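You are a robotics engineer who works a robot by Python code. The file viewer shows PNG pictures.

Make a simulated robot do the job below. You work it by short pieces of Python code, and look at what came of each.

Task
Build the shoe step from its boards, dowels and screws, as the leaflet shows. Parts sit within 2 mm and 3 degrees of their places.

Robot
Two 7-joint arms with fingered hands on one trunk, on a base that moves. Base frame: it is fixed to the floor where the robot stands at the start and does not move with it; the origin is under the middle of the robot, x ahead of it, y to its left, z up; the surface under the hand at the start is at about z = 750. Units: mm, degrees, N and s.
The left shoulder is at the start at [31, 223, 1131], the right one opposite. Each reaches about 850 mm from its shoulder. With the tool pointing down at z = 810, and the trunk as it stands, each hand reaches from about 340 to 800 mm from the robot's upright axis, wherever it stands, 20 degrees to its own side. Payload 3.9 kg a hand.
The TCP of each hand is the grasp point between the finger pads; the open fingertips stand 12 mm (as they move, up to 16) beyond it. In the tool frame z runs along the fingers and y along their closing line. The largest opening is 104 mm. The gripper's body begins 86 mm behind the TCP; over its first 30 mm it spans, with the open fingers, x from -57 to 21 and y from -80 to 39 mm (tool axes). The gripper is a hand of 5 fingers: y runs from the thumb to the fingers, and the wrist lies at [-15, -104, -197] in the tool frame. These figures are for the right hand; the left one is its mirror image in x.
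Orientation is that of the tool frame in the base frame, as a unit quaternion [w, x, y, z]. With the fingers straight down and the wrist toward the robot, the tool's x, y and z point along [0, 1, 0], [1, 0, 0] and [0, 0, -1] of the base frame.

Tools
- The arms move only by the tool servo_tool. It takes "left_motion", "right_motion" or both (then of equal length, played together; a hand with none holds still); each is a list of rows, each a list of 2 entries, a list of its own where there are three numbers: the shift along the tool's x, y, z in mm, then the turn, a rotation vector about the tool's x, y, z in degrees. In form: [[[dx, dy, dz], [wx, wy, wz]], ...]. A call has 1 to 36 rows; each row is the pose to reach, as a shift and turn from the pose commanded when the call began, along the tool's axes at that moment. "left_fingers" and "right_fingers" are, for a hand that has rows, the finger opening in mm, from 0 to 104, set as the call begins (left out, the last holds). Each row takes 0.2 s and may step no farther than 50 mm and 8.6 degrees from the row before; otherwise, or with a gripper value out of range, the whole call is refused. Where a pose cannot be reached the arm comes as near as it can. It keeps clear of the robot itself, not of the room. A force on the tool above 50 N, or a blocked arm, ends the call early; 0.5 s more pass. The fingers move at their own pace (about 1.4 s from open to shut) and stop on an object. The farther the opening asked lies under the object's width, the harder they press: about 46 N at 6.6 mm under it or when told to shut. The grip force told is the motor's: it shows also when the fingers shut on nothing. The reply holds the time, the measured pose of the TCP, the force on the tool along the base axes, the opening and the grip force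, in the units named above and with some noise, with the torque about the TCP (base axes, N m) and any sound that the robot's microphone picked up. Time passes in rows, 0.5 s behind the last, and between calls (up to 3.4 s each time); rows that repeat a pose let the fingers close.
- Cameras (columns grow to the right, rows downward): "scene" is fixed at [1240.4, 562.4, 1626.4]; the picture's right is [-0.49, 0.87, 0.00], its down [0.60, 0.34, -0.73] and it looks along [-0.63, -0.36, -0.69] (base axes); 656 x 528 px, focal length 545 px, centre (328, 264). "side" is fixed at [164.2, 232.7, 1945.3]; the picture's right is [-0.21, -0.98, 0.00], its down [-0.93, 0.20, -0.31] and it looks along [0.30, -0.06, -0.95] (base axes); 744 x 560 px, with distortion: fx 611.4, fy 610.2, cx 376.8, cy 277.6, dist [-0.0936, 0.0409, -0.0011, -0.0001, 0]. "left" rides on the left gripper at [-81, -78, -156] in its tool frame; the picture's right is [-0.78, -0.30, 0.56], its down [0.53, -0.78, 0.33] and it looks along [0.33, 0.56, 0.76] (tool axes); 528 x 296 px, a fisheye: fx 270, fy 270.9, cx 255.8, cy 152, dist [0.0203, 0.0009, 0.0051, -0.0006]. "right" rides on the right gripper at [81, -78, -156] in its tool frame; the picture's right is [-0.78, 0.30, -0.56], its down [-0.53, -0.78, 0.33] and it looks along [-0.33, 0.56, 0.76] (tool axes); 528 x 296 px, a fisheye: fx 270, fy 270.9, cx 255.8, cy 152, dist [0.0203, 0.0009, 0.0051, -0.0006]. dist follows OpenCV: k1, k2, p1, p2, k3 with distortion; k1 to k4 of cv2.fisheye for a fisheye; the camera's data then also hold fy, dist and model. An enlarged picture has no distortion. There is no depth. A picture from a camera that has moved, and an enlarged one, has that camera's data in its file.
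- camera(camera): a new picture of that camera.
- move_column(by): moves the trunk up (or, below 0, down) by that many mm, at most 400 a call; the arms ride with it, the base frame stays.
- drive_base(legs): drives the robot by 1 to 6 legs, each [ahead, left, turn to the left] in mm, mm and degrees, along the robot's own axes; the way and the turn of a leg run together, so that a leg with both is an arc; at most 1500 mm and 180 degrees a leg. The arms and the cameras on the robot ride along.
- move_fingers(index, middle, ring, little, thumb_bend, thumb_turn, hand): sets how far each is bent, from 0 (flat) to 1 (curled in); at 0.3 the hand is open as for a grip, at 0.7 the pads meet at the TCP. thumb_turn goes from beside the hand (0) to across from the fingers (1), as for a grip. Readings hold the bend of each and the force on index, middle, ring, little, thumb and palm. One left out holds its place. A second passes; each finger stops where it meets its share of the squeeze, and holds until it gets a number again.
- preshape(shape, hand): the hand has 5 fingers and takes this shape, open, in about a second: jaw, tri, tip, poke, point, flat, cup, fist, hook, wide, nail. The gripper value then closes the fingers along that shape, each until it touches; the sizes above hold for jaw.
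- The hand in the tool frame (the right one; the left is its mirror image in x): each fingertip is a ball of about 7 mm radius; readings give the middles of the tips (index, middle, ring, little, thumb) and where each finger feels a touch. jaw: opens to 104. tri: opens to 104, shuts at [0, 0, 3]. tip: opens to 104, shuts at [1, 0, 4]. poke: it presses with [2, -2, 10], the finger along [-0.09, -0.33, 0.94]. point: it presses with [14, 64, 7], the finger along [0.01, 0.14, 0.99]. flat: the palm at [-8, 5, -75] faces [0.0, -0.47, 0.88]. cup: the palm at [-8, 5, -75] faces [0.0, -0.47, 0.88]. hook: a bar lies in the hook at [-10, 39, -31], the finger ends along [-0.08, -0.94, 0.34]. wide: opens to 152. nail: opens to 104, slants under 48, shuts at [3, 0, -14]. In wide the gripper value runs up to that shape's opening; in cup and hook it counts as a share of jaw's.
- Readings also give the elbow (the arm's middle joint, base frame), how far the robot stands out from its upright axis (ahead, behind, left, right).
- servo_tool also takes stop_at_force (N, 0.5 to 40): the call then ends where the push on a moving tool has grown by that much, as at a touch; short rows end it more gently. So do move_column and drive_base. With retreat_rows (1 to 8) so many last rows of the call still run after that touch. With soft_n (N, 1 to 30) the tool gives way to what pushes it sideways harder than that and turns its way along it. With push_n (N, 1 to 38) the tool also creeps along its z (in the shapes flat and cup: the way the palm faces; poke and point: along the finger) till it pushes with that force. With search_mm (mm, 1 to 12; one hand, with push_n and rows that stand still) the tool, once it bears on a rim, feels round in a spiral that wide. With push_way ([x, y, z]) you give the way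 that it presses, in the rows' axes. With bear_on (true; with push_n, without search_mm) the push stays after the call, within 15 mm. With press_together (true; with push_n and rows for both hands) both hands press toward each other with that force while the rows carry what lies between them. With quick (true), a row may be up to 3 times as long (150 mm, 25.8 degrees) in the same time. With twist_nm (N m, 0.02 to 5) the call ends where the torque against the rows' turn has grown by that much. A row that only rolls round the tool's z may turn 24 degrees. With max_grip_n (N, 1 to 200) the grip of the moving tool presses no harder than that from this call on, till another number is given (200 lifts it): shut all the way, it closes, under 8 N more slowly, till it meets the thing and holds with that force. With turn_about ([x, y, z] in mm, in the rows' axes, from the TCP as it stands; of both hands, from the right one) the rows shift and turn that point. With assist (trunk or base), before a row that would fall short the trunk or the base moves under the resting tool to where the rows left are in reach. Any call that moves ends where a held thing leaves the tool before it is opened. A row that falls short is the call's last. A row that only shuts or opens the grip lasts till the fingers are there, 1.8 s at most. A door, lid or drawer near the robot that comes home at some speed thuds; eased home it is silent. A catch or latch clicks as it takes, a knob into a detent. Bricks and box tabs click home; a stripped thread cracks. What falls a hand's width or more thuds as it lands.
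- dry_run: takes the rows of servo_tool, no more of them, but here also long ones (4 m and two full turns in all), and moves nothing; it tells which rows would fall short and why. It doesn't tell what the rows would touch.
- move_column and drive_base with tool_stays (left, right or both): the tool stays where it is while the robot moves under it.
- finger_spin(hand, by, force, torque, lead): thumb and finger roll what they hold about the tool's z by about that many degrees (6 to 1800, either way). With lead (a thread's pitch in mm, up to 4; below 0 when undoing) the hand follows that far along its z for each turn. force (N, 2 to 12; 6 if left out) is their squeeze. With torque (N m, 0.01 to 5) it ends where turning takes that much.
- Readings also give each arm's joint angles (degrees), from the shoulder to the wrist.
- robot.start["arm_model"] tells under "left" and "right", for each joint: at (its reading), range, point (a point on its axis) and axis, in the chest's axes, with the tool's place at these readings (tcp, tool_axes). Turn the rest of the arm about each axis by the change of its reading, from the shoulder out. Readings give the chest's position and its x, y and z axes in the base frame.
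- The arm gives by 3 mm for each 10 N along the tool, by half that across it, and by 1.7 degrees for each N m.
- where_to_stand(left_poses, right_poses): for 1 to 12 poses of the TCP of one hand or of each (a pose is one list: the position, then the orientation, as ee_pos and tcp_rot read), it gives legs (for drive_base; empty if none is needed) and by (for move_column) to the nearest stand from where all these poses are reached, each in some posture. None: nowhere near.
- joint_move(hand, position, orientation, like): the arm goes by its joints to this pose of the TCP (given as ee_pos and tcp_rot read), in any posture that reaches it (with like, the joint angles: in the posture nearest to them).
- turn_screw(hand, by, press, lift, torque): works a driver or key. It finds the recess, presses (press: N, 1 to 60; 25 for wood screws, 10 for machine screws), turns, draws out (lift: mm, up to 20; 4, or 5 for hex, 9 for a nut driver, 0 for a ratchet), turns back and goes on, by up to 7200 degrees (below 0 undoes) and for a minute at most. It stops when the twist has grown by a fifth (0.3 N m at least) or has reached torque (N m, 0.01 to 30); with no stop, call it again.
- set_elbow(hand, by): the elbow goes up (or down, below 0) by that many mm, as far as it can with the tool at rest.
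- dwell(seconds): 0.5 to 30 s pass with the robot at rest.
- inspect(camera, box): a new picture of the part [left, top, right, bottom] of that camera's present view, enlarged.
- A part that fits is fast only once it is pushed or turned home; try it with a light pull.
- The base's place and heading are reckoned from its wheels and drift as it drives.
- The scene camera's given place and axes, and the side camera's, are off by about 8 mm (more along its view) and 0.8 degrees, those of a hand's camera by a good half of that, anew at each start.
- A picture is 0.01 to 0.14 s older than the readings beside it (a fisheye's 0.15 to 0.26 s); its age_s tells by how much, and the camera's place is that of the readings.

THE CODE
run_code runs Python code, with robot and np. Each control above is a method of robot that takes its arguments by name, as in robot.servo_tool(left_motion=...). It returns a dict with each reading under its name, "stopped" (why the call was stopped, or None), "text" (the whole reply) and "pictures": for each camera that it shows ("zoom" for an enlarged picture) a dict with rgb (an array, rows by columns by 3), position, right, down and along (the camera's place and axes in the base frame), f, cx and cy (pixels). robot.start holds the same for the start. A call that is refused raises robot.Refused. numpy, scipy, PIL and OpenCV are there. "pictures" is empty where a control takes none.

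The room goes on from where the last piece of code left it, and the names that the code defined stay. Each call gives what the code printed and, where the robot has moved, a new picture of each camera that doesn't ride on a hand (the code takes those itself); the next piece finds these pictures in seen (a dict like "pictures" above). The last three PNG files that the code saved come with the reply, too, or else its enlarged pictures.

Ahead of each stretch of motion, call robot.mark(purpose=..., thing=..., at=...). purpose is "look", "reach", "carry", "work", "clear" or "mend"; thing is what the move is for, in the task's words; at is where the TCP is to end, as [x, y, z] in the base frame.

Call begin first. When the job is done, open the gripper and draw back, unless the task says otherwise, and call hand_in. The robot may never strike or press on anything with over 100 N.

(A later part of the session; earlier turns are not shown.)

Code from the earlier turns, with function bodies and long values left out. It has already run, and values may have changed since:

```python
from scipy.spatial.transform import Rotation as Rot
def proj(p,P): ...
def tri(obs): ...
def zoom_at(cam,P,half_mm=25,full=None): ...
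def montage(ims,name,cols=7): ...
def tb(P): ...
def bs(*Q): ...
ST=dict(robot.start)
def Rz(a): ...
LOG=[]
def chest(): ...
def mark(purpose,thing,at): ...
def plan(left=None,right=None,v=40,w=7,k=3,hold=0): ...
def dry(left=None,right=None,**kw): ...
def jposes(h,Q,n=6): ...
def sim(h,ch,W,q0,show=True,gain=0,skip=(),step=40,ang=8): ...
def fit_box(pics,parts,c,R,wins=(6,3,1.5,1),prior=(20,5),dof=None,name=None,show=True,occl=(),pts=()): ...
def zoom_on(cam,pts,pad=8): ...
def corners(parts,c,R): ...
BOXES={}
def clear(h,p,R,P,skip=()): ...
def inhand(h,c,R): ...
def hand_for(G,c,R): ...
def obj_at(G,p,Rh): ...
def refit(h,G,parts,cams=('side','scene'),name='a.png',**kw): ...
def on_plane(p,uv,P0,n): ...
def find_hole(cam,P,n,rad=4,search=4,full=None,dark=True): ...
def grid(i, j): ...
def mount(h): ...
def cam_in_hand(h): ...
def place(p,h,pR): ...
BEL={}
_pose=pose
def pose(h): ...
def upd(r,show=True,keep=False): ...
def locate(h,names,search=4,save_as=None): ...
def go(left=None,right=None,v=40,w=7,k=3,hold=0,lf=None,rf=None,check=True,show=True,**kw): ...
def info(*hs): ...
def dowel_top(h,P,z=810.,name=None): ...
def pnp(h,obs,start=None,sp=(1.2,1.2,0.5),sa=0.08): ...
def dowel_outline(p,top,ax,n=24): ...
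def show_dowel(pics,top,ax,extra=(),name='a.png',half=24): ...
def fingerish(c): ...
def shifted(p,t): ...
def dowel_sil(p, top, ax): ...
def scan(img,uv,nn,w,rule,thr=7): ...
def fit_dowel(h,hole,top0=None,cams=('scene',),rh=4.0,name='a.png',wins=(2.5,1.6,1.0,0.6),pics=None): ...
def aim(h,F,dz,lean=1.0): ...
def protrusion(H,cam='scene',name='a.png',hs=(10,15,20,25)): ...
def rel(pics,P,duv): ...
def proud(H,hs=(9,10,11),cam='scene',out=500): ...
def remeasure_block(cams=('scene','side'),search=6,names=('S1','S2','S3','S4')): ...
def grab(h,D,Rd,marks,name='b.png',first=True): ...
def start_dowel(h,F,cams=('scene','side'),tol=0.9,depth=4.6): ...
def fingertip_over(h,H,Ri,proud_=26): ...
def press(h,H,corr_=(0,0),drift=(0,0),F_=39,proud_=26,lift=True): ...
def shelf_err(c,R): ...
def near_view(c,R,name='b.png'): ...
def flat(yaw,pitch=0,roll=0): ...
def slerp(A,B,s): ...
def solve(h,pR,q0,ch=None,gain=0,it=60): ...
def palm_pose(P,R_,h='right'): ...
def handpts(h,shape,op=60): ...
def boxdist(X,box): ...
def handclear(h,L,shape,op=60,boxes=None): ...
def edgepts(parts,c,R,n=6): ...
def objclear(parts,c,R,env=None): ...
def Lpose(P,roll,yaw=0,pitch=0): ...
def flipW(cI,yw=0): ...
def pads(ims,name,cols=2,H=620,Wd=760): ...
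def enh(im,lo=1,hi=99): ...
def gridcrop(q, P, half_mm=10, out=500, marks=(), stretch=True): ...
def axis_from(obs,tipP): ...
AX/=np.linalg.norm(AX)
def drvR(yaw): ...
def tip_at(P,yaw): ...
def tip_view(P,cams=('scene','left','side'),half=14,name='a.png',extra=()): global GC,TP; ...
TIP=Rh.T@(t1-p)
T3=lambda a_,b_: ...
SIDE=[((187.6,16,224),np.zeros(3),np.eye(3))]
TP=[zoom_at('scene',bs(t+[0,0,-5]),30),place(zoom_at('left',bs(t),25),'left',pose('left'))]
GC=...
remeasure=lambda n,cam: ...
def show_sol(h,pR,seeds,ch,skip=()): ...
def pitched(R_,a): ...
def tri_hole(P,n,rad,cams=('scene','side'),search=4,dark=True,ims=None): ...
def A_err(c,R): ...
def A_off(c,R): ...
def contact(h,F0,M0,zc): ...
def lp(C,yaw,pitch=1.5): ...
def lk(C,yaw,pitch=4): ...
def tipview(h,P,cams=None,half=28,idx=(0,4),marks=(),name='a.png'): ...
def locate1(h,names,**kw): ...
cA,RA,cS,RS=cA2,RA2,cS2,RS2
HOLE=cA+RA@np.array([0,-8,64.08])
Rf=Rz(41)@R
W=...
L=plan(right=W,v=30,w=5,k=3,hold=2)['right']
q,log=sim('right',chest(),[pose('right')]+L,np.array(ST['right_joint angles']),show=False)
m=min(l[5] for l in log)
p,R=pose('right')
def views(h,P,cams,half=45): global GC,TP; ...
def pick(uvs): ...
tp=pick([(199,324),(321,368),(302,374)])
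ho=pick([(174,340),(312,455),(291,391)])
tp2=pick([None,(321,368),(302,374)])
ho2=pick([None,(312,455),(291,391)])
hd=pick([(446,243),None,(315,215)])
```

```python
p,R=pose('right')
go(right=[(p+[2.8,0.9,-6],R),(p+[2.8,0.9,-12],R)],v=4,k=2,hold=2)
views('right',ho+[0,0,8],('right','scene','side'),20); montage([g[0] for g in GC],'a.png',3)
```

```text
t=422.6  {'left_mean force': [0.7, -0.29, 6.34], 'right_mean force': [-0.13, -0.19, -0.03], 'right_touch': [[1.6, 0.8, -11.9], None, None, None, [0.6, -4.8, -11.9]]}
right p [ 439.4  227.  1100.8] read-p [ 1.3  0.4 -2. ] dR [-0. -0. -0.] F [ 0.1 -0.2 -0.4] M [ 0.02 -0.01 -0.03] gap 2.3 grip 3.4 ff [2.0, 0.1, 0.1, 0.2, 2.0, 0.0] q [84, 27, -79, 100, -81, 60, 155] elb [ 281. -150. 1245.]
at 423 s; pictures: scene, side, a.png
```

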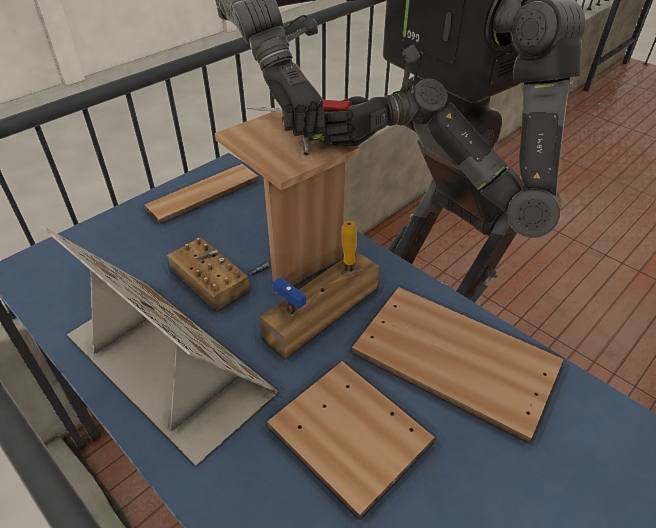

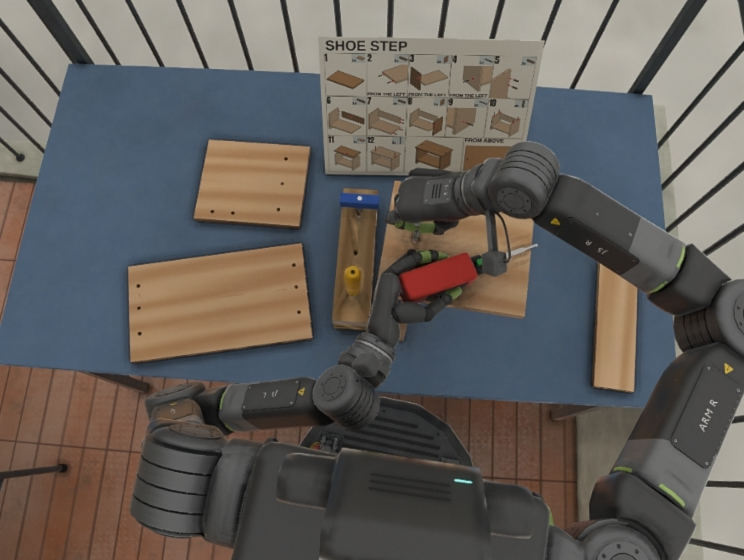

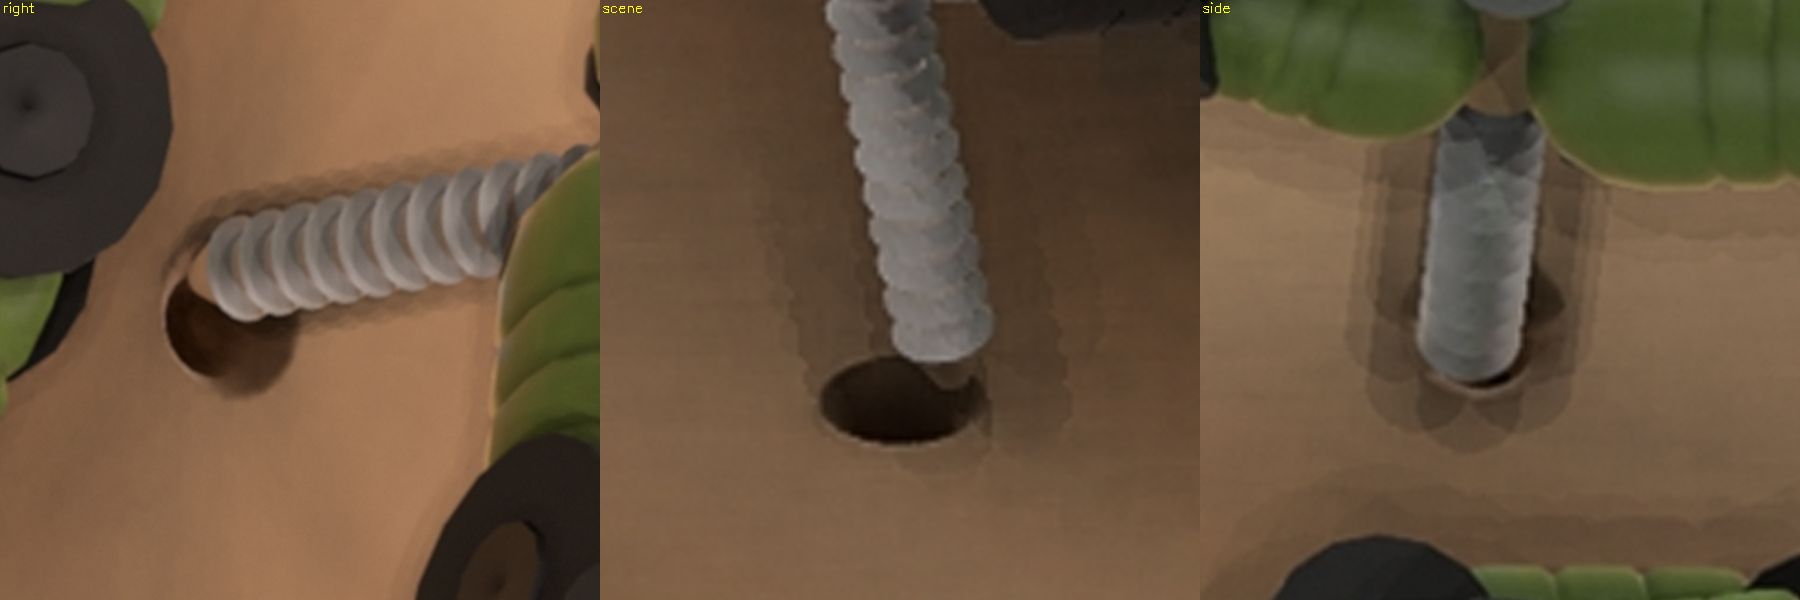

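```python
tp=pick([(196,273),(351,380),None]); ho=pick([(230,325),(302,402),None]); print(ho-tp)
for X in(tp,ho):
    q=TP[2]; u=proj(q,bs(X))[0]; u0=GC[2][1]((0,0)); u1=GC[2][1]((600,600)); print((u-u0)/(u1-u0)*600)
print(on_plane(TP[0],GC[0][1]((196,273)),ho+[0,0,0.5],np.array([0,0,1.]))-on_plane(TP[0],GC[0][1]((230,325)),ho,np.array([0,0,1.])))
print(on_plane(TP[1],GC[1][1]((351,380)),ho+[0,0,0.5],np.array([0,0,1.]))-on_plane(TP[1],GC[1][1]((302,402)),ho,np.array([0,0,1.])))
```

```text
[ 429.47  226.17 1069.33] [0.49, 0.49]
[ 433.16  224.57 1068.56] [0.03, 0.03]
[ 3.69 -1.6  -0.77]
[268.94 391.49]
[294.36 345.74]
[[-3.89  2.04  0.5 ]]
[[-3.68  0.93  0.5 ]]
at 423 s; pictures: none, as the robot has not moved
```

```python
BEL.pop('right',None)
views('right',ho+[0,0,25],('right','scene','side'),36); montage([g[0] for g in GC],'a.png',3)
```

```text
at 423 s; pictures: a.png
```

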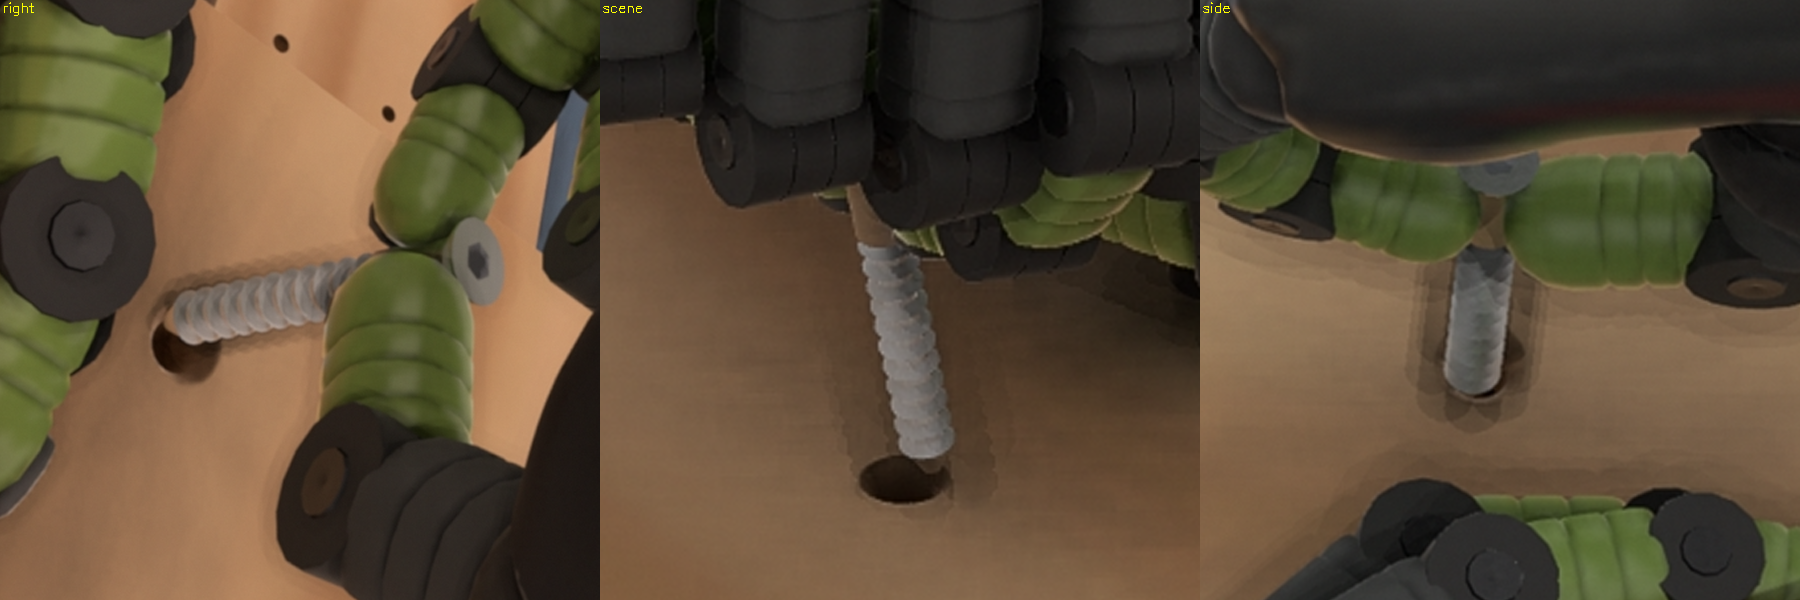

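```python
hd=pick([(477,261),None,(299,157)]); tp=pick([(165,320),(331,468),None]); ho=pick([(186,348),(304,480),(282,355)])
ax=(hd-tp)/np.linalg.norm(hd-tp); print(ax,np.linalg.norm(hd-tp))
p,R=pose('right'); pin=tp+ax*42; print('pinch',pin,'hand pinch',p+R@[1,-2,-12])
d0=ho-tp; d0[2]=0.3
W=[(p+d0,R),(p+d0+[0,0,0]-ax*6,R),(p+np.r_[(ho-pin)[:2]*0.45,-11.5],R),(p+np.r_[(ho-pin)[:2]*0.85,-16],R)]
print([(w[0]-p).round(1) for w in W])
```

```text
[ 441.16  226.85 1116.72] [0.69, 0.69]
[ 429.34  225.68 1069.08] [0.25, 0.25]
[ 434.29  224.81 1068.87] [1.13, 0.68, 1.27]
[0.24 0.02 0.97] 49.0920287390166
pinch [ 439.45  226.68 1109.84] hand pinch [ 438.7   224.65 1110.52]
[array([ 5. , -0.9,  0.3]), array([ 3.5, -1. , -5.5]), array([ -2.3,  -0.8, -11.5]), array([ -4.4,  -1.6, -16. ])]
at 423 s; pictures: none, as the robot has not moved
```

```python
W=[(p+[4.2,-1,0.3],R),(p+[2.9,-1,-6.5],R),(p+[-2,-1,-11.5],R),(p+[-4.4,-1.6,-16],R)]
go(right=W,v=2.8,k=1,hold=2)
BEL.pop('right',None)
views('right',ho+[0,0,18],('right','scene','side'),32); montage([g[0] for g in GC],'a.png',3); info('left')
```

```text
t=424.9  {'left_mean force': [0.14, -0.44, 6.96], 'right_mean force': [0.21, 0.11, -0.14], 'right_touch': [[1.2, 1.6, -9.8], None, None, None, [0.6, -5.1, -13.9]]}
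right p [ 436.3  225.8 1082.8] read-p [0.  1.3 2.2] dR [-0. -0. -0.] F [0.4 0.3 0.4] M [ 0.01  0.01 -0.01] gap 2.2 grip 2.9 ff [2.4, 0.0, 0.0, 0.1, 2.3, 0.0] q [82, 28, -79, 101, -83, 58, 155] elb [ 282. -156. 1232.]
left p [ 364.1  178.2 1111. ] read-p [0.1 0.6 0.7] dR [ 0.7  0.2 -0.1] F [ 0.8 -0.4  7.5] M [ 0.78  0.11 -0.02] gap 24.1 grip 45.8 ff [26.3, 16.4, 0.0, 9.0, 43.0, 1.3] q [11, 24, -62, 141, -44, -66, 137] elb [148. 574. 972.]
at 425 s; pictures: scene, side, a.png
```

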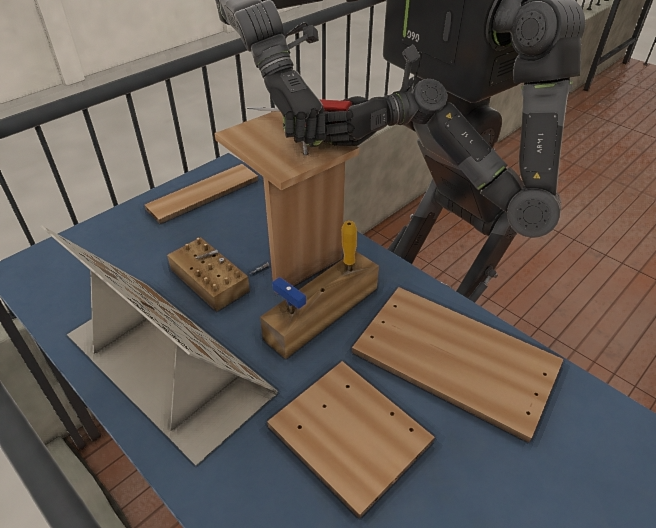

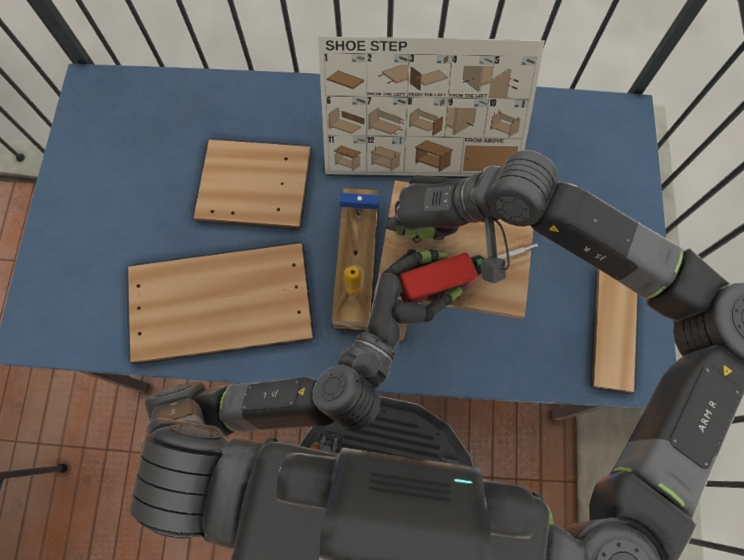

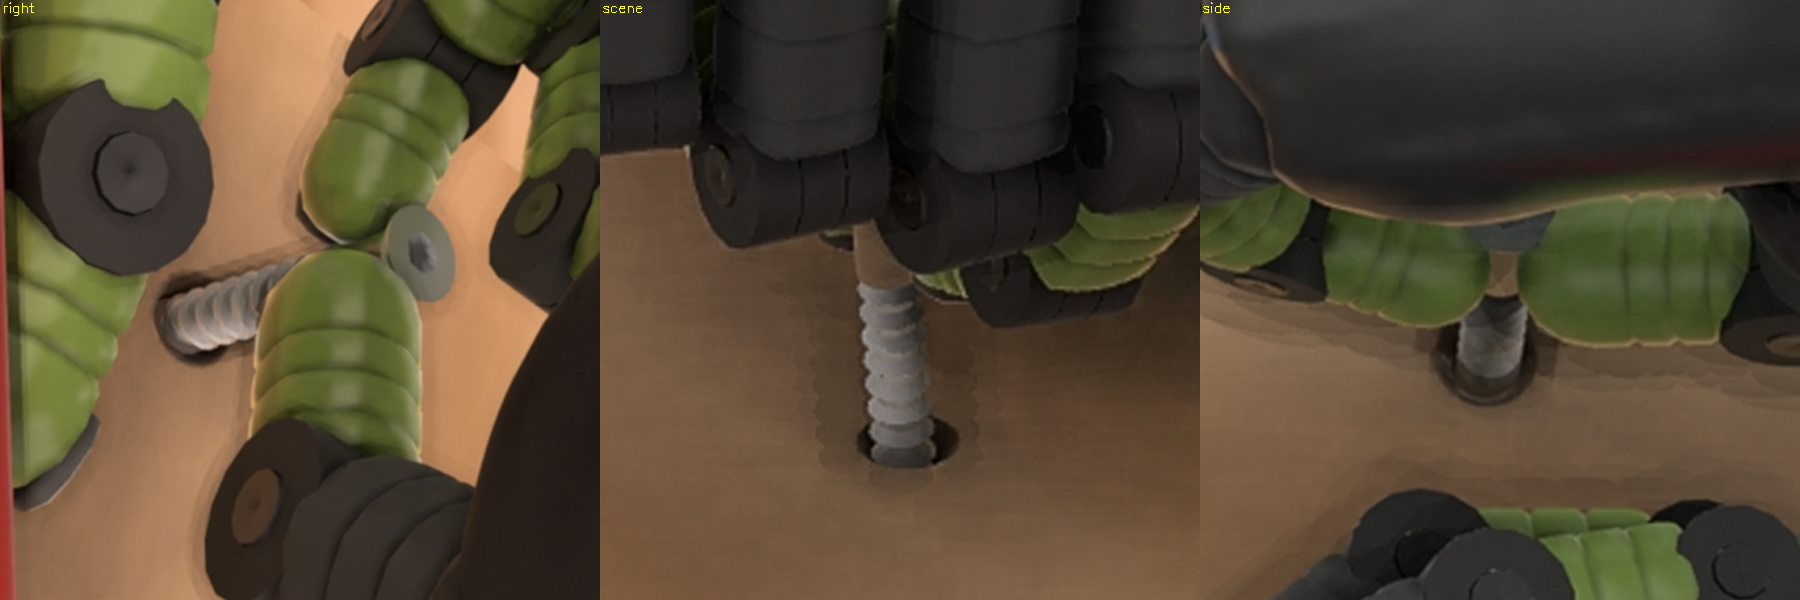

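```python
p,R=pose('right')
Rg=RA@np.array([[-1,0,0],[0,-1,0],[0,0,1.]]); print(Rg.round(2))
pg=cA+RA@np.array([46,0,-112+38]); print(pg)
Wg=[(p+[3,0,45],R),((490,150,1170),slerp(R,Rg,0.2)),((492,40,1160),slerp(R,Rg,0.55)),((480,-15,1100),slerp(R,Rg,0.9)),(pg-Rg[:,2]*72+[4,0,0],Rg)]
q,log=sim('right',chest(),[pose('right')]+Wg+[(pg,Rg)],np.array(ST['right_joint angles']))
dry(right=Wg+[(pg,Rg)],v=40,w=8)
L=plan(right=Wg,v=40,w=8)['right']; print(handclear('right',L,'jaw',22))
```

```text
[[-0.99 -0.    0.11]
 [ 0.11 -0.    0.99]
 [-0.    1.    0.  ]]
[ 463.66   83.09 1061.79]
  [ 439.  227. 1130.] [ 86  27 -77  99 -79  62 155] err 0.0 elbow [ 283. -148. 1257.] clear (77, 'hand', 'A')
  [ 490.  150. 1170.] [ 78  36 -64  88 -61  64 131] err 0.0 elbow [ 247. -191. 1224.] clear (113, 'hand', 'A')
  [ 492.   40. 1160.] [ 57  44 -46  75 -33  73 101] err 0.0 elbow [ 186. -220. 1148.] clear (117, 'hand', 'A')
  [ 480.  -15. 1100.] [ 43  34 -36  51 -14  94  83] err 0.0 elbow [ 178. -178. 1079.] clear (99, 'hand', 'A')
  [ 460.   11. 1062.] [ 36  29 -34  50 -11  97  77] err 0.0 elbow [ 167. -151. 1046.] clear (72, 'hand', 'A')
  [ 464.   83. 1062.] [ 34  25 -36  59 -13  88  74] err 0.0 elbow [ 164. -131. 1029.] clear (0, 'hand', 'A')
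dry 17 rows: ['every row is in reach']
[14, 32, 55, 69, 75, 75, 71, 66, 57, 50, 44, 41, 34, 28, 22]
at 425 s; pictures: scene, side
```

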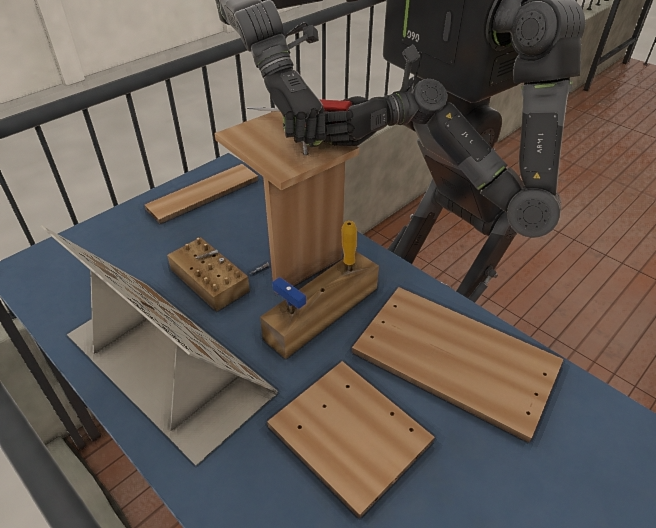

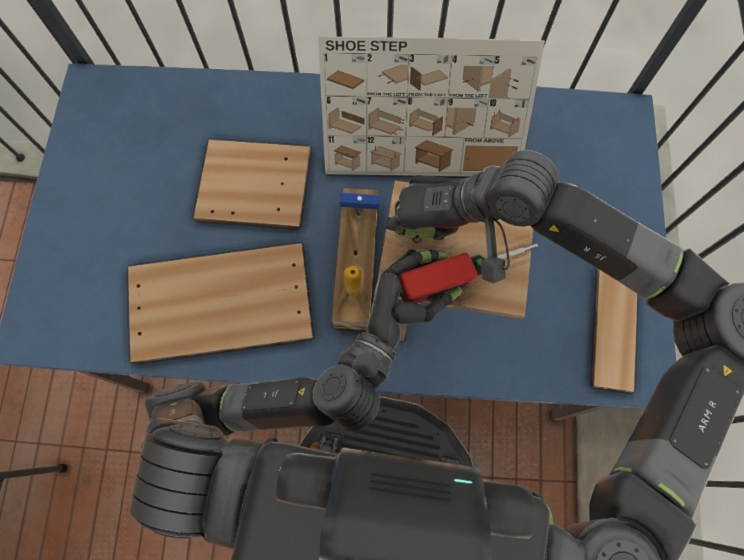

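```python
pg=cA+RA@np.array([56,0,-112+38])
Wg=[(p+[2,0,45],R),((495,150,1170),slerp(R,Rg,0.2)),((502,40,1160),slerp(R,Rg,0.55)),((490,-15,1100),slerp(R,Rg,0.9)),(pg-Rg[:,2]*72+[4,0,0],Rg)]
mark('clear','screw',p+[0,0,45])
go(right=[(p+[0,0,-1.5],R)],k=1,hold=2,rf=26,max_grip_n=200)
views('right',ho+[0,0,18],('right','scene','side'),32); montage([g[0] for g in GC],'a.png',3)
```

```text
t=426.0  {'left_mean force': [0.27, -0.8, 6.66], 'right_mean force': [0.03, 0.28, -0.08]}
right p [ 436.3  227.1 1083.5] read-p [ 0.3 -0.1 -0.2] dR [-0. -0. -0.] F [-0.2 -0.5 -0.1] M [-0.01 -0.03 -0.01] gap 23.7 grip 0.1 ff [0.0, 0.1, 0.1, 0.0, 0.1, 0.1] q [82, 28, -80, 101, -83, 58, 155] elb [ 278. -156. 1232.]
at 426 s; pictures: scene, side, a.png
```

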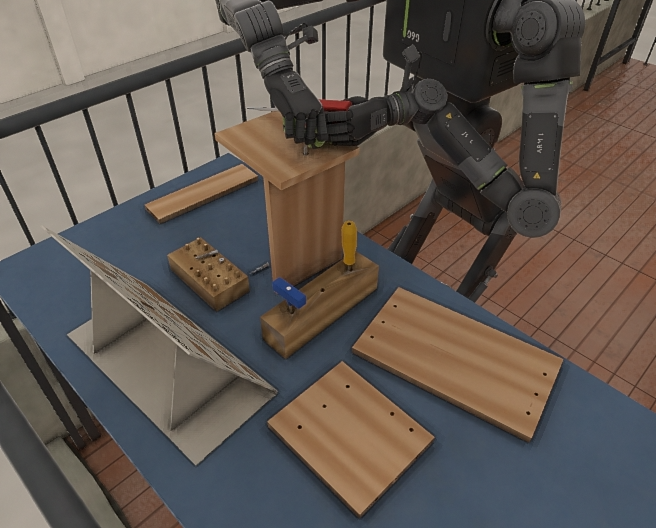

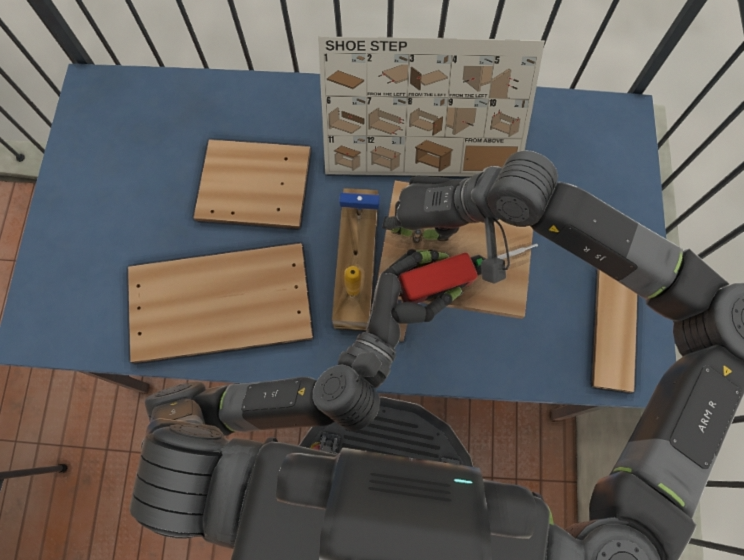

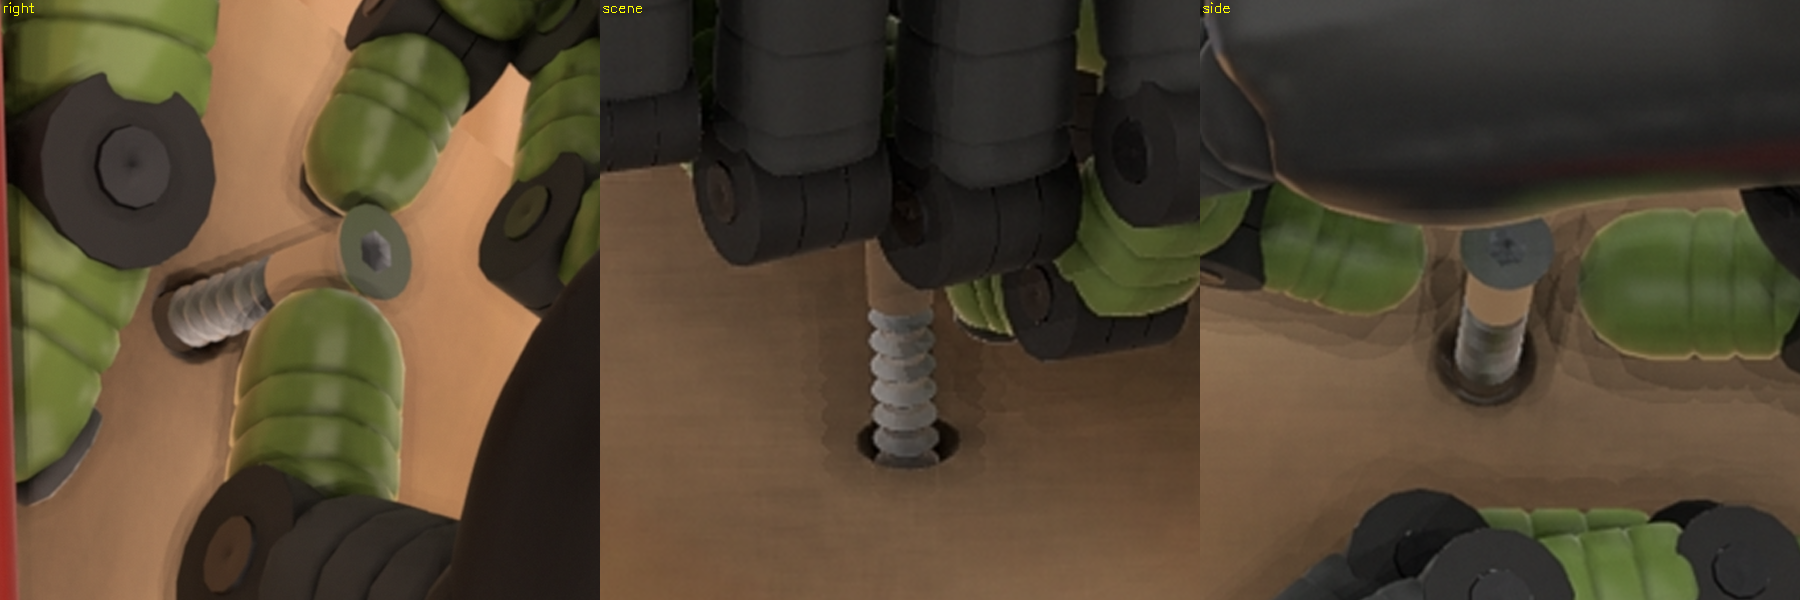

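```python
mark('reach','left side',pg)
p,R=pose('right'); Wg[0]=(p+[0,0,60],R); Wg[1]=((495,150,1175),Wg[1][1])
go(right=Wg,v=32,w=7.5,rf=40)
upd(robot.preshape(shape='jaw',hand='right'))
pics=[zoom_on(k,corners(SIDE,cA,RA)) for k in ('side','scene')]
cA2,RA2=fit_box(pics,SIDE,cA,RA,name='a.png',wins=(6,3,1.5))
print((cA2-cA).round(1),np.degrees(Rot.from_matrix(RA2@RA.T).as_rotvec()).round(2)); info()
```

```text
t=429.9  
right p [ 470.    10.4 1061.7] read-p [ 0.7 -2.4 -0.8] dR [-0.1 -0.1 -0.3] F [ 1.  -0.5  0. ] M [ 0.01 -0.01  0.01] gap 39.8 grip 0.2 ff [0.1, 0.0, 0.0, 0.0, 0.0, 0.1] q [39, 27, -34, 45, -12, 100, 78] elb [ 181. -145. 1049.]
t=430.8  
fit c [ 427.87  161.36 1061.74] axes [[0.995, -0.1001, 0.001], [0.0011, 0.0012, -1.0], [0.1001, 0.995, 0.0013]] n/med [(138, 0.04), (212, 0.09)]
[ 2.1 -0.2 -0. ] [0.03 0.04 0.33]
left p [ 364.   178.7 1111.8] read-p [0. 0. 0.] dR [0. 0. 0.] F [-0.1 -0.2  7.3] M [ 0.78  0.07 -0.04] gap 24.4 grip 45.8 ff [26.1, 16.7, 0.1, 9.1, 43.1, 1.1] q [11, 24, -62, 141, -44, -66, 137] elb [146. 576. 971.]
right p [ 471.2    7.2 1061.2] read-p [0. 0. 0.] dR [0. 0. 0.] F [ 0.8 -0.3 -0.3] M [-0.03 -0.03 -0.02] gap 94.5 grip 0.1 ff [0.1, 0.0, 0.0, 0.1, 0.0, 0.1] q [39, 27, -34, 45, -12, 99, 78] elb [ 180. -146. 1049.]
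at 431 s; pictures: scene, side, a.png
```

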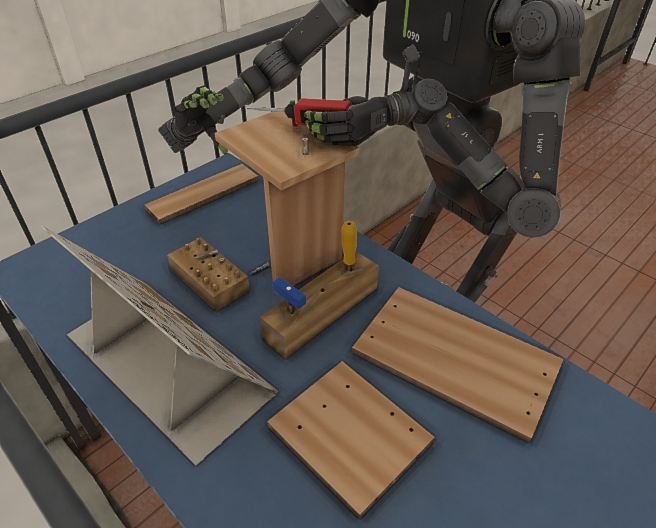

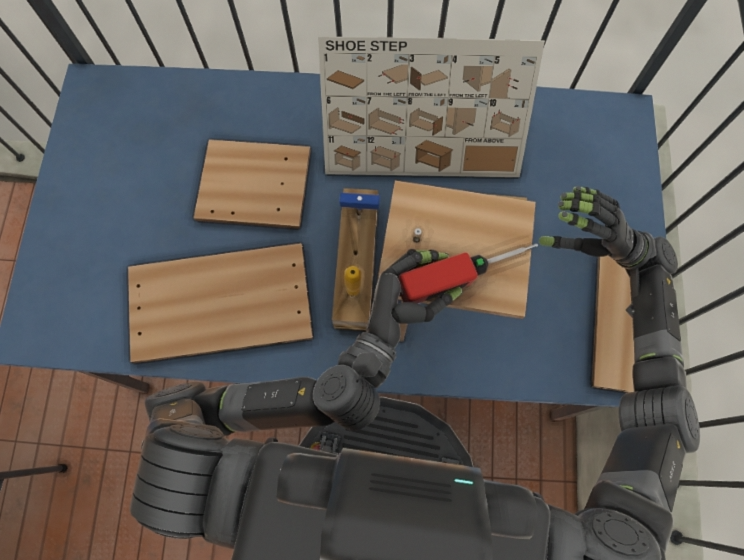

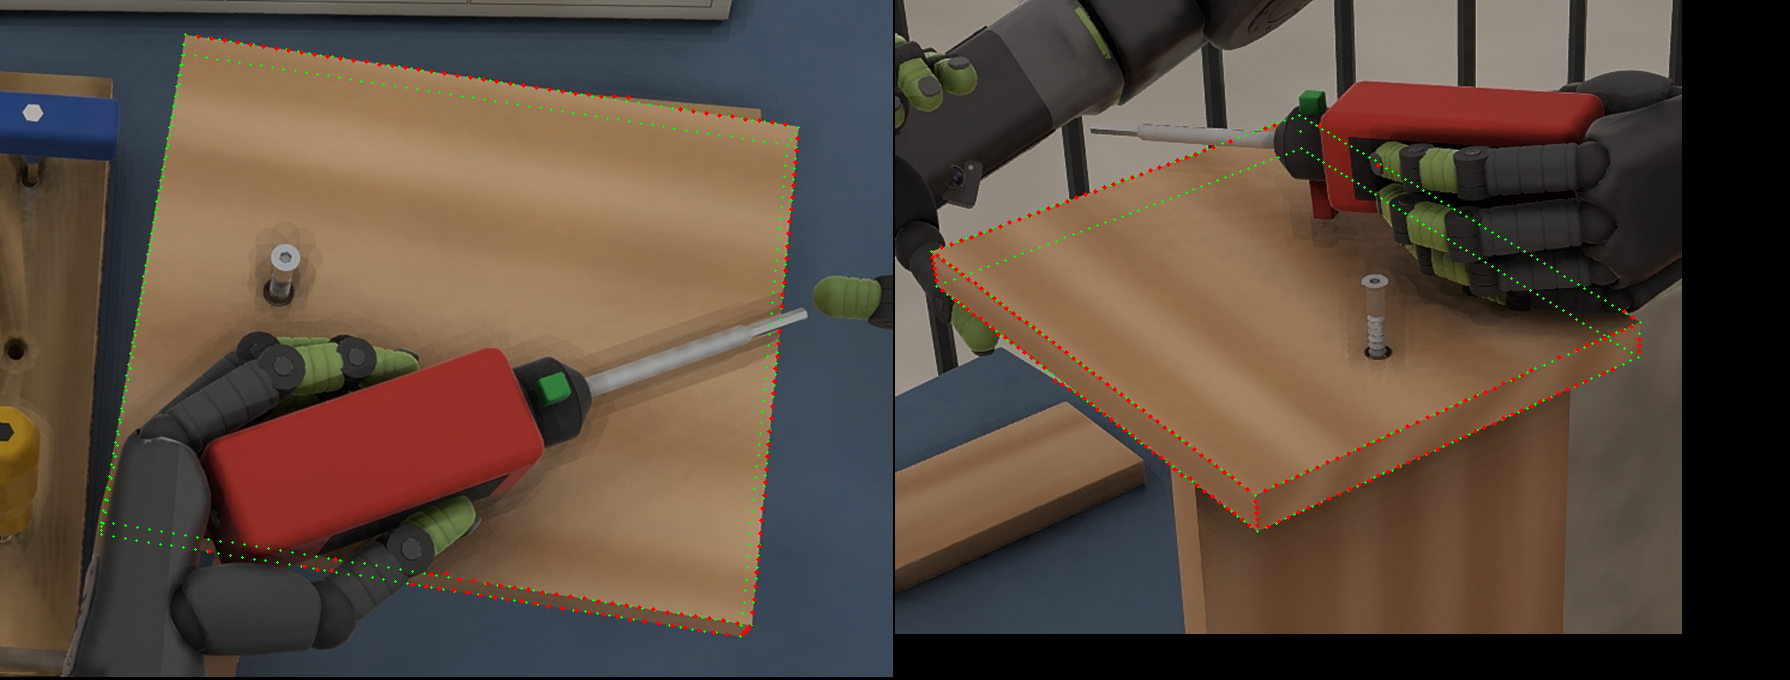

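```python
cS=cS+(cA2-cA); RS=RA2@RA.T@RS; cA,RA=cA2,RA2; BOXES['A']=(BOXES['A'][0],cA,RA); BOXES['shelf']=(BOXES['shelf'][0],cS,RS)
Rg=RA@np.array([[-1,0,0],[0,-1,0],[0,0,1.]]); pg=cA+RA@np.array([56,0,-112+52])+[0,0,0.8]
go(right=[(pg-Rg[:,2]*50,Rg),(pg,Rg)],v=22,k=3,hold=1,rf=44)
p,R=_pose('right'); print('off',(pg-p).round(1))
go(right=[(pg+[0,0,0.01],Rg)],k=1,hold=4,rf=0)
info('left'); print(ST.get('right_touch'))
```

```text
t=433.0  
right p [ 477.6   96.1 1062.5] read-p [-2.5  2.9  0.3] dR [ 0.  -0.2  0.1] F [ 0.5 -0.3 -0.7] M [-0.   -0.02  0.02] gap 42.4 grip 0.0 ff [0.0, 0.0, 0.1, 0.0, 0.1, 0.0] q [36, 23, -36, 56, -14, 87, 74] elb [ 179. -120. 1030.]
off [ 2.5 -2.9 -0.3]
t=435.6  {'left_mean force': [0.37, -0.46, 6.72], 'right_mean force': [0.71, 0.12, 0.39], 'right_touch': [[6.1, 4.8, 3.8], [-8.2, 4.7, 2.8], [-26.6, 4.2, 1.0], [-39.9, 3.4, -11.6], [-0.1, -10.7, 1.8]]}
right p [ 477.6   96.1 1062.5] read-p [-2.   3.   0.6] dR [-0.1 -0.5  0.2] F [ 0.7  0.8 -0.3] M [-0.04 -0.24  0.03] gap 5.2 grip 45.8 ff [21.5, 12.5, 8.6, 2.9, 43.8, 0.0] q [36, 22, -36, 56, -14, 88, 74] elb [ 178. -117. 1034.]
left p [ 364.1  178.7 1111.7] read-p [0. 0. 0.] dR [0. 0. 0.] F [ 1.1 -1.3  7.6] M [0.79 0.13 0.02] gap 24.4 grip 46.2 ff [26.3, 16.5, 0.1, 9.1, 43.0, 1.1] q [11, 24, -62, 141, -44, -66, 137] elb [149. 572. 970.]
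[[6.1, 4.8, 3.8], [-8.2, 4.7, 2.8], [-26.6, 4.2, 1.0], [-39.9, 3.4, -11.6], [-0.1, -10.7, 1.8]]
at 436 s; pictures: scene, side
```

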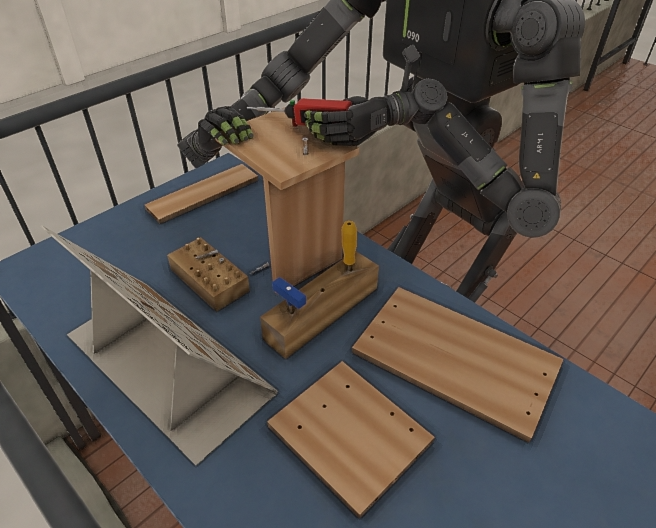

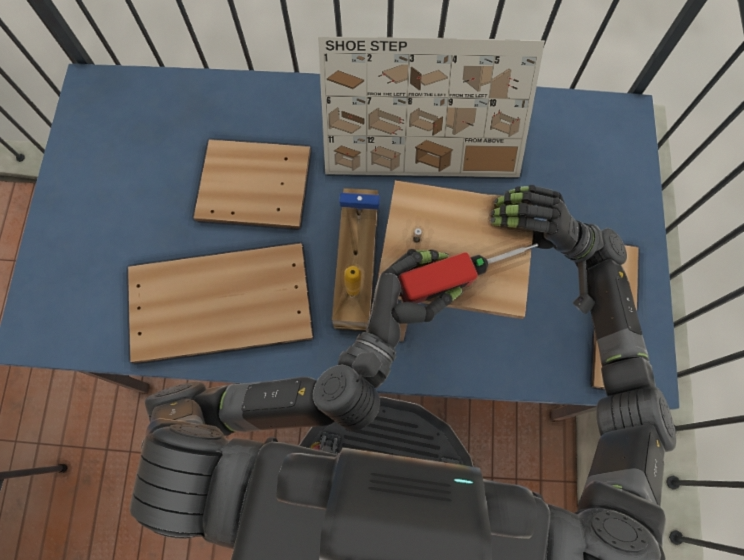

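```python
for t in LOG:
    if 'magnet' in t or 'recess' in t or 'screw' in t:
        print([l for l in t.split('\n') if not(l.startswith('right_') or l.startswith('chest') or 'fingertips' in l)]); print()
print(TIP,AX,robot.start['arm_model']['left'])
```

```text
[  0.91  -4.44 148.01] [-0.   -0.02  1.  ] {'at': [64.67, 34.88, -37.88, 106.38, 42.26, -101.79, 41.22], 'range': [[-66.0, 170.0], [-23.0, 147.0], [-147.0, 147.0], [2.0, 144.0], [-164.0, 164.0], [-115.0, 115.0], [-172.0, 172.0]], 'point': [[39.2, 153.7, -0.4], [39.2, 223.2, -0.4], [112.1, 279.4, -34.8], [295.3, 400.5, -103.9], [353.8, 346.2, -45.5], [439.9, 213.7, 86.0], [476.2, 213.7, 44.7]], 'axis': [[0.0, -1.0, 0.0002], [0.4271, 0.0001, 0.9042], [-0.7418, -0.5718, 0.3505], [0.1458, -0.6476, -0.7479], [-0.4188, 0.6445, -0.6397], [-0.4948, -0.7527, -0.4344], [-0.6598, 0.0001, 0.7514]], 'slides': [False, False, False, False, False, False, False], 'tcp': [558.8, 198.7, -102.9], 'tool_axes': [[-0.0004, 1.0, -0.0005], [0.9972, 0.0004, 0.0747], [0.0747, -0.0005, -0.9972]]}
at 436 s; pictures: none, as the robot has not moved
```

```python
import re
ts=[float(re.search(r'time_s: ([\d.]+)',t).group(1)) for t in LOG]
i=int(np.argmax(np.diff(ts)))+1; print(ts[i-1],ts[i])
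for j in(i-1,i): print([l for l in LOG[j].split('\n') if not(l.startswith('right_') or l.startswith('chest') or 'fingertips' in l)])
HD=cA+RA@np.array([0,-8,64.08])+[0,0,32]
p,R=pose('left'); q0=np.array(ST['left_joint angles'])
for yaw in(-20,-40,-55,-70):
    T=tip_at(HD+[0,0,14],yaw); print('yaw',yaw)
    Wl=[(p+[-8,3,40],R),((395,205,1240),slerp(R,T[1],0.35)),(T[0]+[-5,0,25],slerp(R,T[1],0.8)),(T[0]+[0,0,12],T[1]),T]
    q,log=sim('left',chest(),[pose('left')]+Wl,q0)
```

```text
229.3 306.7
['time_s: 229.3', 'left_ee_pos: [615.1, -53.3, 960.6]', 'left_tcp_rot: [0.011, 0.997, 0.078, 0.003]', 'left_wrist_force: [-0.4, 0.0, -3.4]', 'left_mean force: [-0.16, 0.11, -3.17]', 'left_moment: [0.0, -0.01, 0.01]', 'left_finger_gap: 24.9', 'left_grasp_force: 45.6', 'left_shape: jaw', 'left_bend: [0.57, 0.57, 0.65, 0.65, 0.55, 1.0]', 'left_finger forces: [25.2, 17.8, 0.0, 0.1, 43.0, 0.0]', 'left_touch: [[-5.9, 20.6, 4.0], [9.8, 19.8, 3.6], -, -, [-0.4, -22.2, 3.0]]', 'left_joint angles: [62.5, 6.1, -56.4, 57.4, 62.3, -60.8, -19.3]', 'left_elbow: [467.0, 320.6, 1128.0]', "left joints allow a turn about the tool's z of: [30.0, -110.0]", 'trunk travel left (down, up): [-383.0, 8.0]', 'robot x, y, heading: [89.8, 222.6, -23.8]', 'stands out: [662.0, 307.0, 321.0, 502.0]']
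['time_s: 306.7', 'left_ee_pos: [613.4, -47.2, 969.8]', 'left_tcp_rot: [0.026, 0.823, 0.567, 0.01]', 'left_wrist_force: [0.3, -0.4, -2.5]', 'left_mean force: [0.19, 0.12, -3.13]', 'left_moment: [0.02, -0.01, 0.01]', 'left_finger_gap: 24.3', 'left_grasp_force: 46.2', 'left_shape: jaw', 'left_bend: [0.57, 0.57, 0.65, 0.65, 0.55, 1.0]', 'left_finger forces: [26.8, 15.8, 0.1, 0.0, 42.6, 0.1]', 'left_touch: [[-7.4, 19.4, 3.9], [9.8, 20.0, 5.1], -, -, [-0.9, -22.4, 2.3]]', 'left_joint angles: [54.7, -0.9, -53.2, 70.9, 10.3, -81.7, 53.5]', 'left_elbow: [428.1, 292.7, 1090.5]', 'trunk travel left (down, up): [-384.0, 8.0]', 'robot x, y, heading: [89.8, 222.7, -23.8]', 'stands out: [649.0, 307.0, 287.0, 502.0]', 'heard: thud', 'turned: 0.0']
yaw -20
  [ 356.  182. 1152.] [ 15  20 -65 141 -48 -71 137] err 30.3 elbow [167. 547. 970.] clear (15, 'hand', 'A')
  [ 395.  205. 1240.] [ 71  31 -52 141  37 -95 118] err 62.7 elbow [ 361.  582. 1188.] clear (59, 'hand', 'A')
  [ 430.  224. 1289.] [  93   29  -54  120   68 -102   82] err 11.6 elbow [ 376.  568. 1300.] clear (180, 'hand', 'A')
  [ 435.  224. 1276.] [  98   24  -60  112   71 -107   67] err 0.0 elbow [ 381.  537. 1325.] clear (244, 'hand', 'A')
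  [ 435.  224. 1264.] [  97   24  -60  113   70 -107   68] err 0.0 elbow [ 382.  539. 1318.] clear (232, 'hand', 'A')
yaw -40
  [ 356.  182. 1152.] [ 15  20 -65 141 -48 -71 137] err 30.3 elbow [167. 547. 970.] clear (15, 'hand', 'A')
  [ 395.  205. 1240.] [ 86  46 -70 141  39 -70 124] err 62.6 elbow [ 336.  650. 1259.] clear (57, 'hand', 'A')
  [ 429.  224. 1289.] [109  42 -74 119  82 -73  68] err 10.3 elbow [ 334.  632. 1358.] clear (179, 'hand', 'A')
  [ 434.  224. 1276.] [112  34 -77 111  88 -81  49] err 0.0 elbow [ 347.  594. 1380.] clear (244, 'hand', 'A')
  [ 434.  224. 1264.] [111  34 -78 112  86 -80  50] err 0.0 elbow [ 348.  596. 1375.] clear (232, 'hand', 'A')
yaw -55
  [ 356.  182. 1152.] [ 15  20 -65 141 -48 -71 137] err 30.3 elbow [167. 547. 970.] clear (15, 'hand', 'A')
  [ 395.  205. 1240.] [ 90  51 -78 141  36 -57 124] err 61.6 elbow [ 318.  675. 1275.] clear (56, 'hand', 'A')
  [ 429.  224. 1289.] [116  46 -85 117  93 -58  51] err 8.4 elbow [ 312.  652. 1378.] clear (177, 'hand', 'A')
  [ 434.  224. 1276.] [118  37 -86 108 100 -68  30] err 0.0 elbow [ 330.  611. 1399.] clear (244, 'hand', 'A')
  [ 434.  224. 1264.] [117  37 -87 109  98 -67  30] err 0.0 elbow [ 331.  613. 1394.] clear (232, 'hand', 'A')
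yaw -70
  [ 356.  182. 1152.] [ 15  20 -65 141 -48 -71 137] err 30.3 elbow [167. 547. 970.] clear (15, 'hand', 'A')
  [ 395.  205. 1240.] [ 95  55 -87 141  30 -46 127] err 59.4 elbow [ 302.  692. 1289.] clear (52, 'hand', 'A')
  [ 429.  224. 1289.] [124  47 -98 113 110 -45  28] err 0.2 elbow [ 294.  660. 1402.] clear (176, 'hand', 'A')
  [ 434.  224. 1276.] [124  37 -96 104 116 -60   6] err 0.0 elbow [ 317.  615. 1420.] clear (244, 'hand', 'A')
  [ 434.  224. 1264.] [123  38 -97 105 114 -58   6] err 0.0 elbow [ 318.  616. 1415.] clear (232, 'hand', 'A')
at 436 s; pictures: none, as the robot has not moved
```

```python
T=tip_at(HD+[0,0,30],-55); qT,e=solve('left',T,np.array([112,34,-80,108,95,-70,35.])); print(qT,e)
def drvpts(p,R): return p+np.array([TIP*s for s in(1,0.75,0.5,0.3)])@R.T
scr=np.array([HD-[0,0,k] for k in(0,10,20,30)]); pr,Rr=pose('right'); RH=pr+handpts('right','jaw',10)@Rr.T
def rep(L):
    out=[]
    for p_,R_ in L:
        H=p_+handpts('left','jaw',26)@R_.T; D=drvpts(p_,R_); X=np.r_[H,D]
        out.append((p_.round(0).astype(int).tolist(),int(np.linalg.norm(X[:,None]-scr[None],axis=2).min()-12),int(boxdist(H,BOXES['A']).min()-9),int(boxdist(D,BOXES['A']).min()),int(np.linalg.norm(X[:,None]-RH[None],axis=2).min()-15)))
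    for o in out: print(o)
p,R=pose('left')
for d in([5,-30,35],[15,-35,45]):
    q1,e=solve('left',(p+d,R),q0); print(d,q1.round(0),e)
q1,e=solve('left',(p+[10,-35,40],R),q0)
rep(jposes('left',[q0,q1],3)+jposes('left',[q1,qT],12))
```

```text
[113.01  36.27 -79.59 107.63  97.05 -72.8   30.  ] 8.66596417363623e-14
[5, -30, 35] [ 17.  15. -63. 140. -40. -73. 130.] 1.5063081379412048e-13
[15, -35, 45] [ 19.  13. -61. 139. -37. -74. 128.] 5.50629245947001e-13
([369, 169, 1125], 34, 6, 40, 18)
([372, 156, 1138], 33, 19, 55, 22)
([374, 144, 1152], 38, 33, 69, 35)
([377, 117, 1137], 44, 24, 47, 36)
([382, 100, 1122], 39, 17, 25, 38)
([390, 93, 1109], 41, 12, 13, 35)
([401, 94, 1100], 46, 10, 0, 31)
([414, 102, 1097], 50, 9, 0, 21)
([427, 116, 1102], 59, 14, 0, 21)
([440, 134, 1114], 65, 27, 2, 21)
([449, 153, 1134], 53, 48, 0, 29)
([454, 173, 1162], 50, 77, 2, 50)
([454, 192, 1196], 31, 112, 5, 73)
([447, 209, 1236], 10, 153, 17, 96)
([434, 224, 1280], 18, 197, 61, 127)
at 436 s; pictures: none, as the robot has not moved
```

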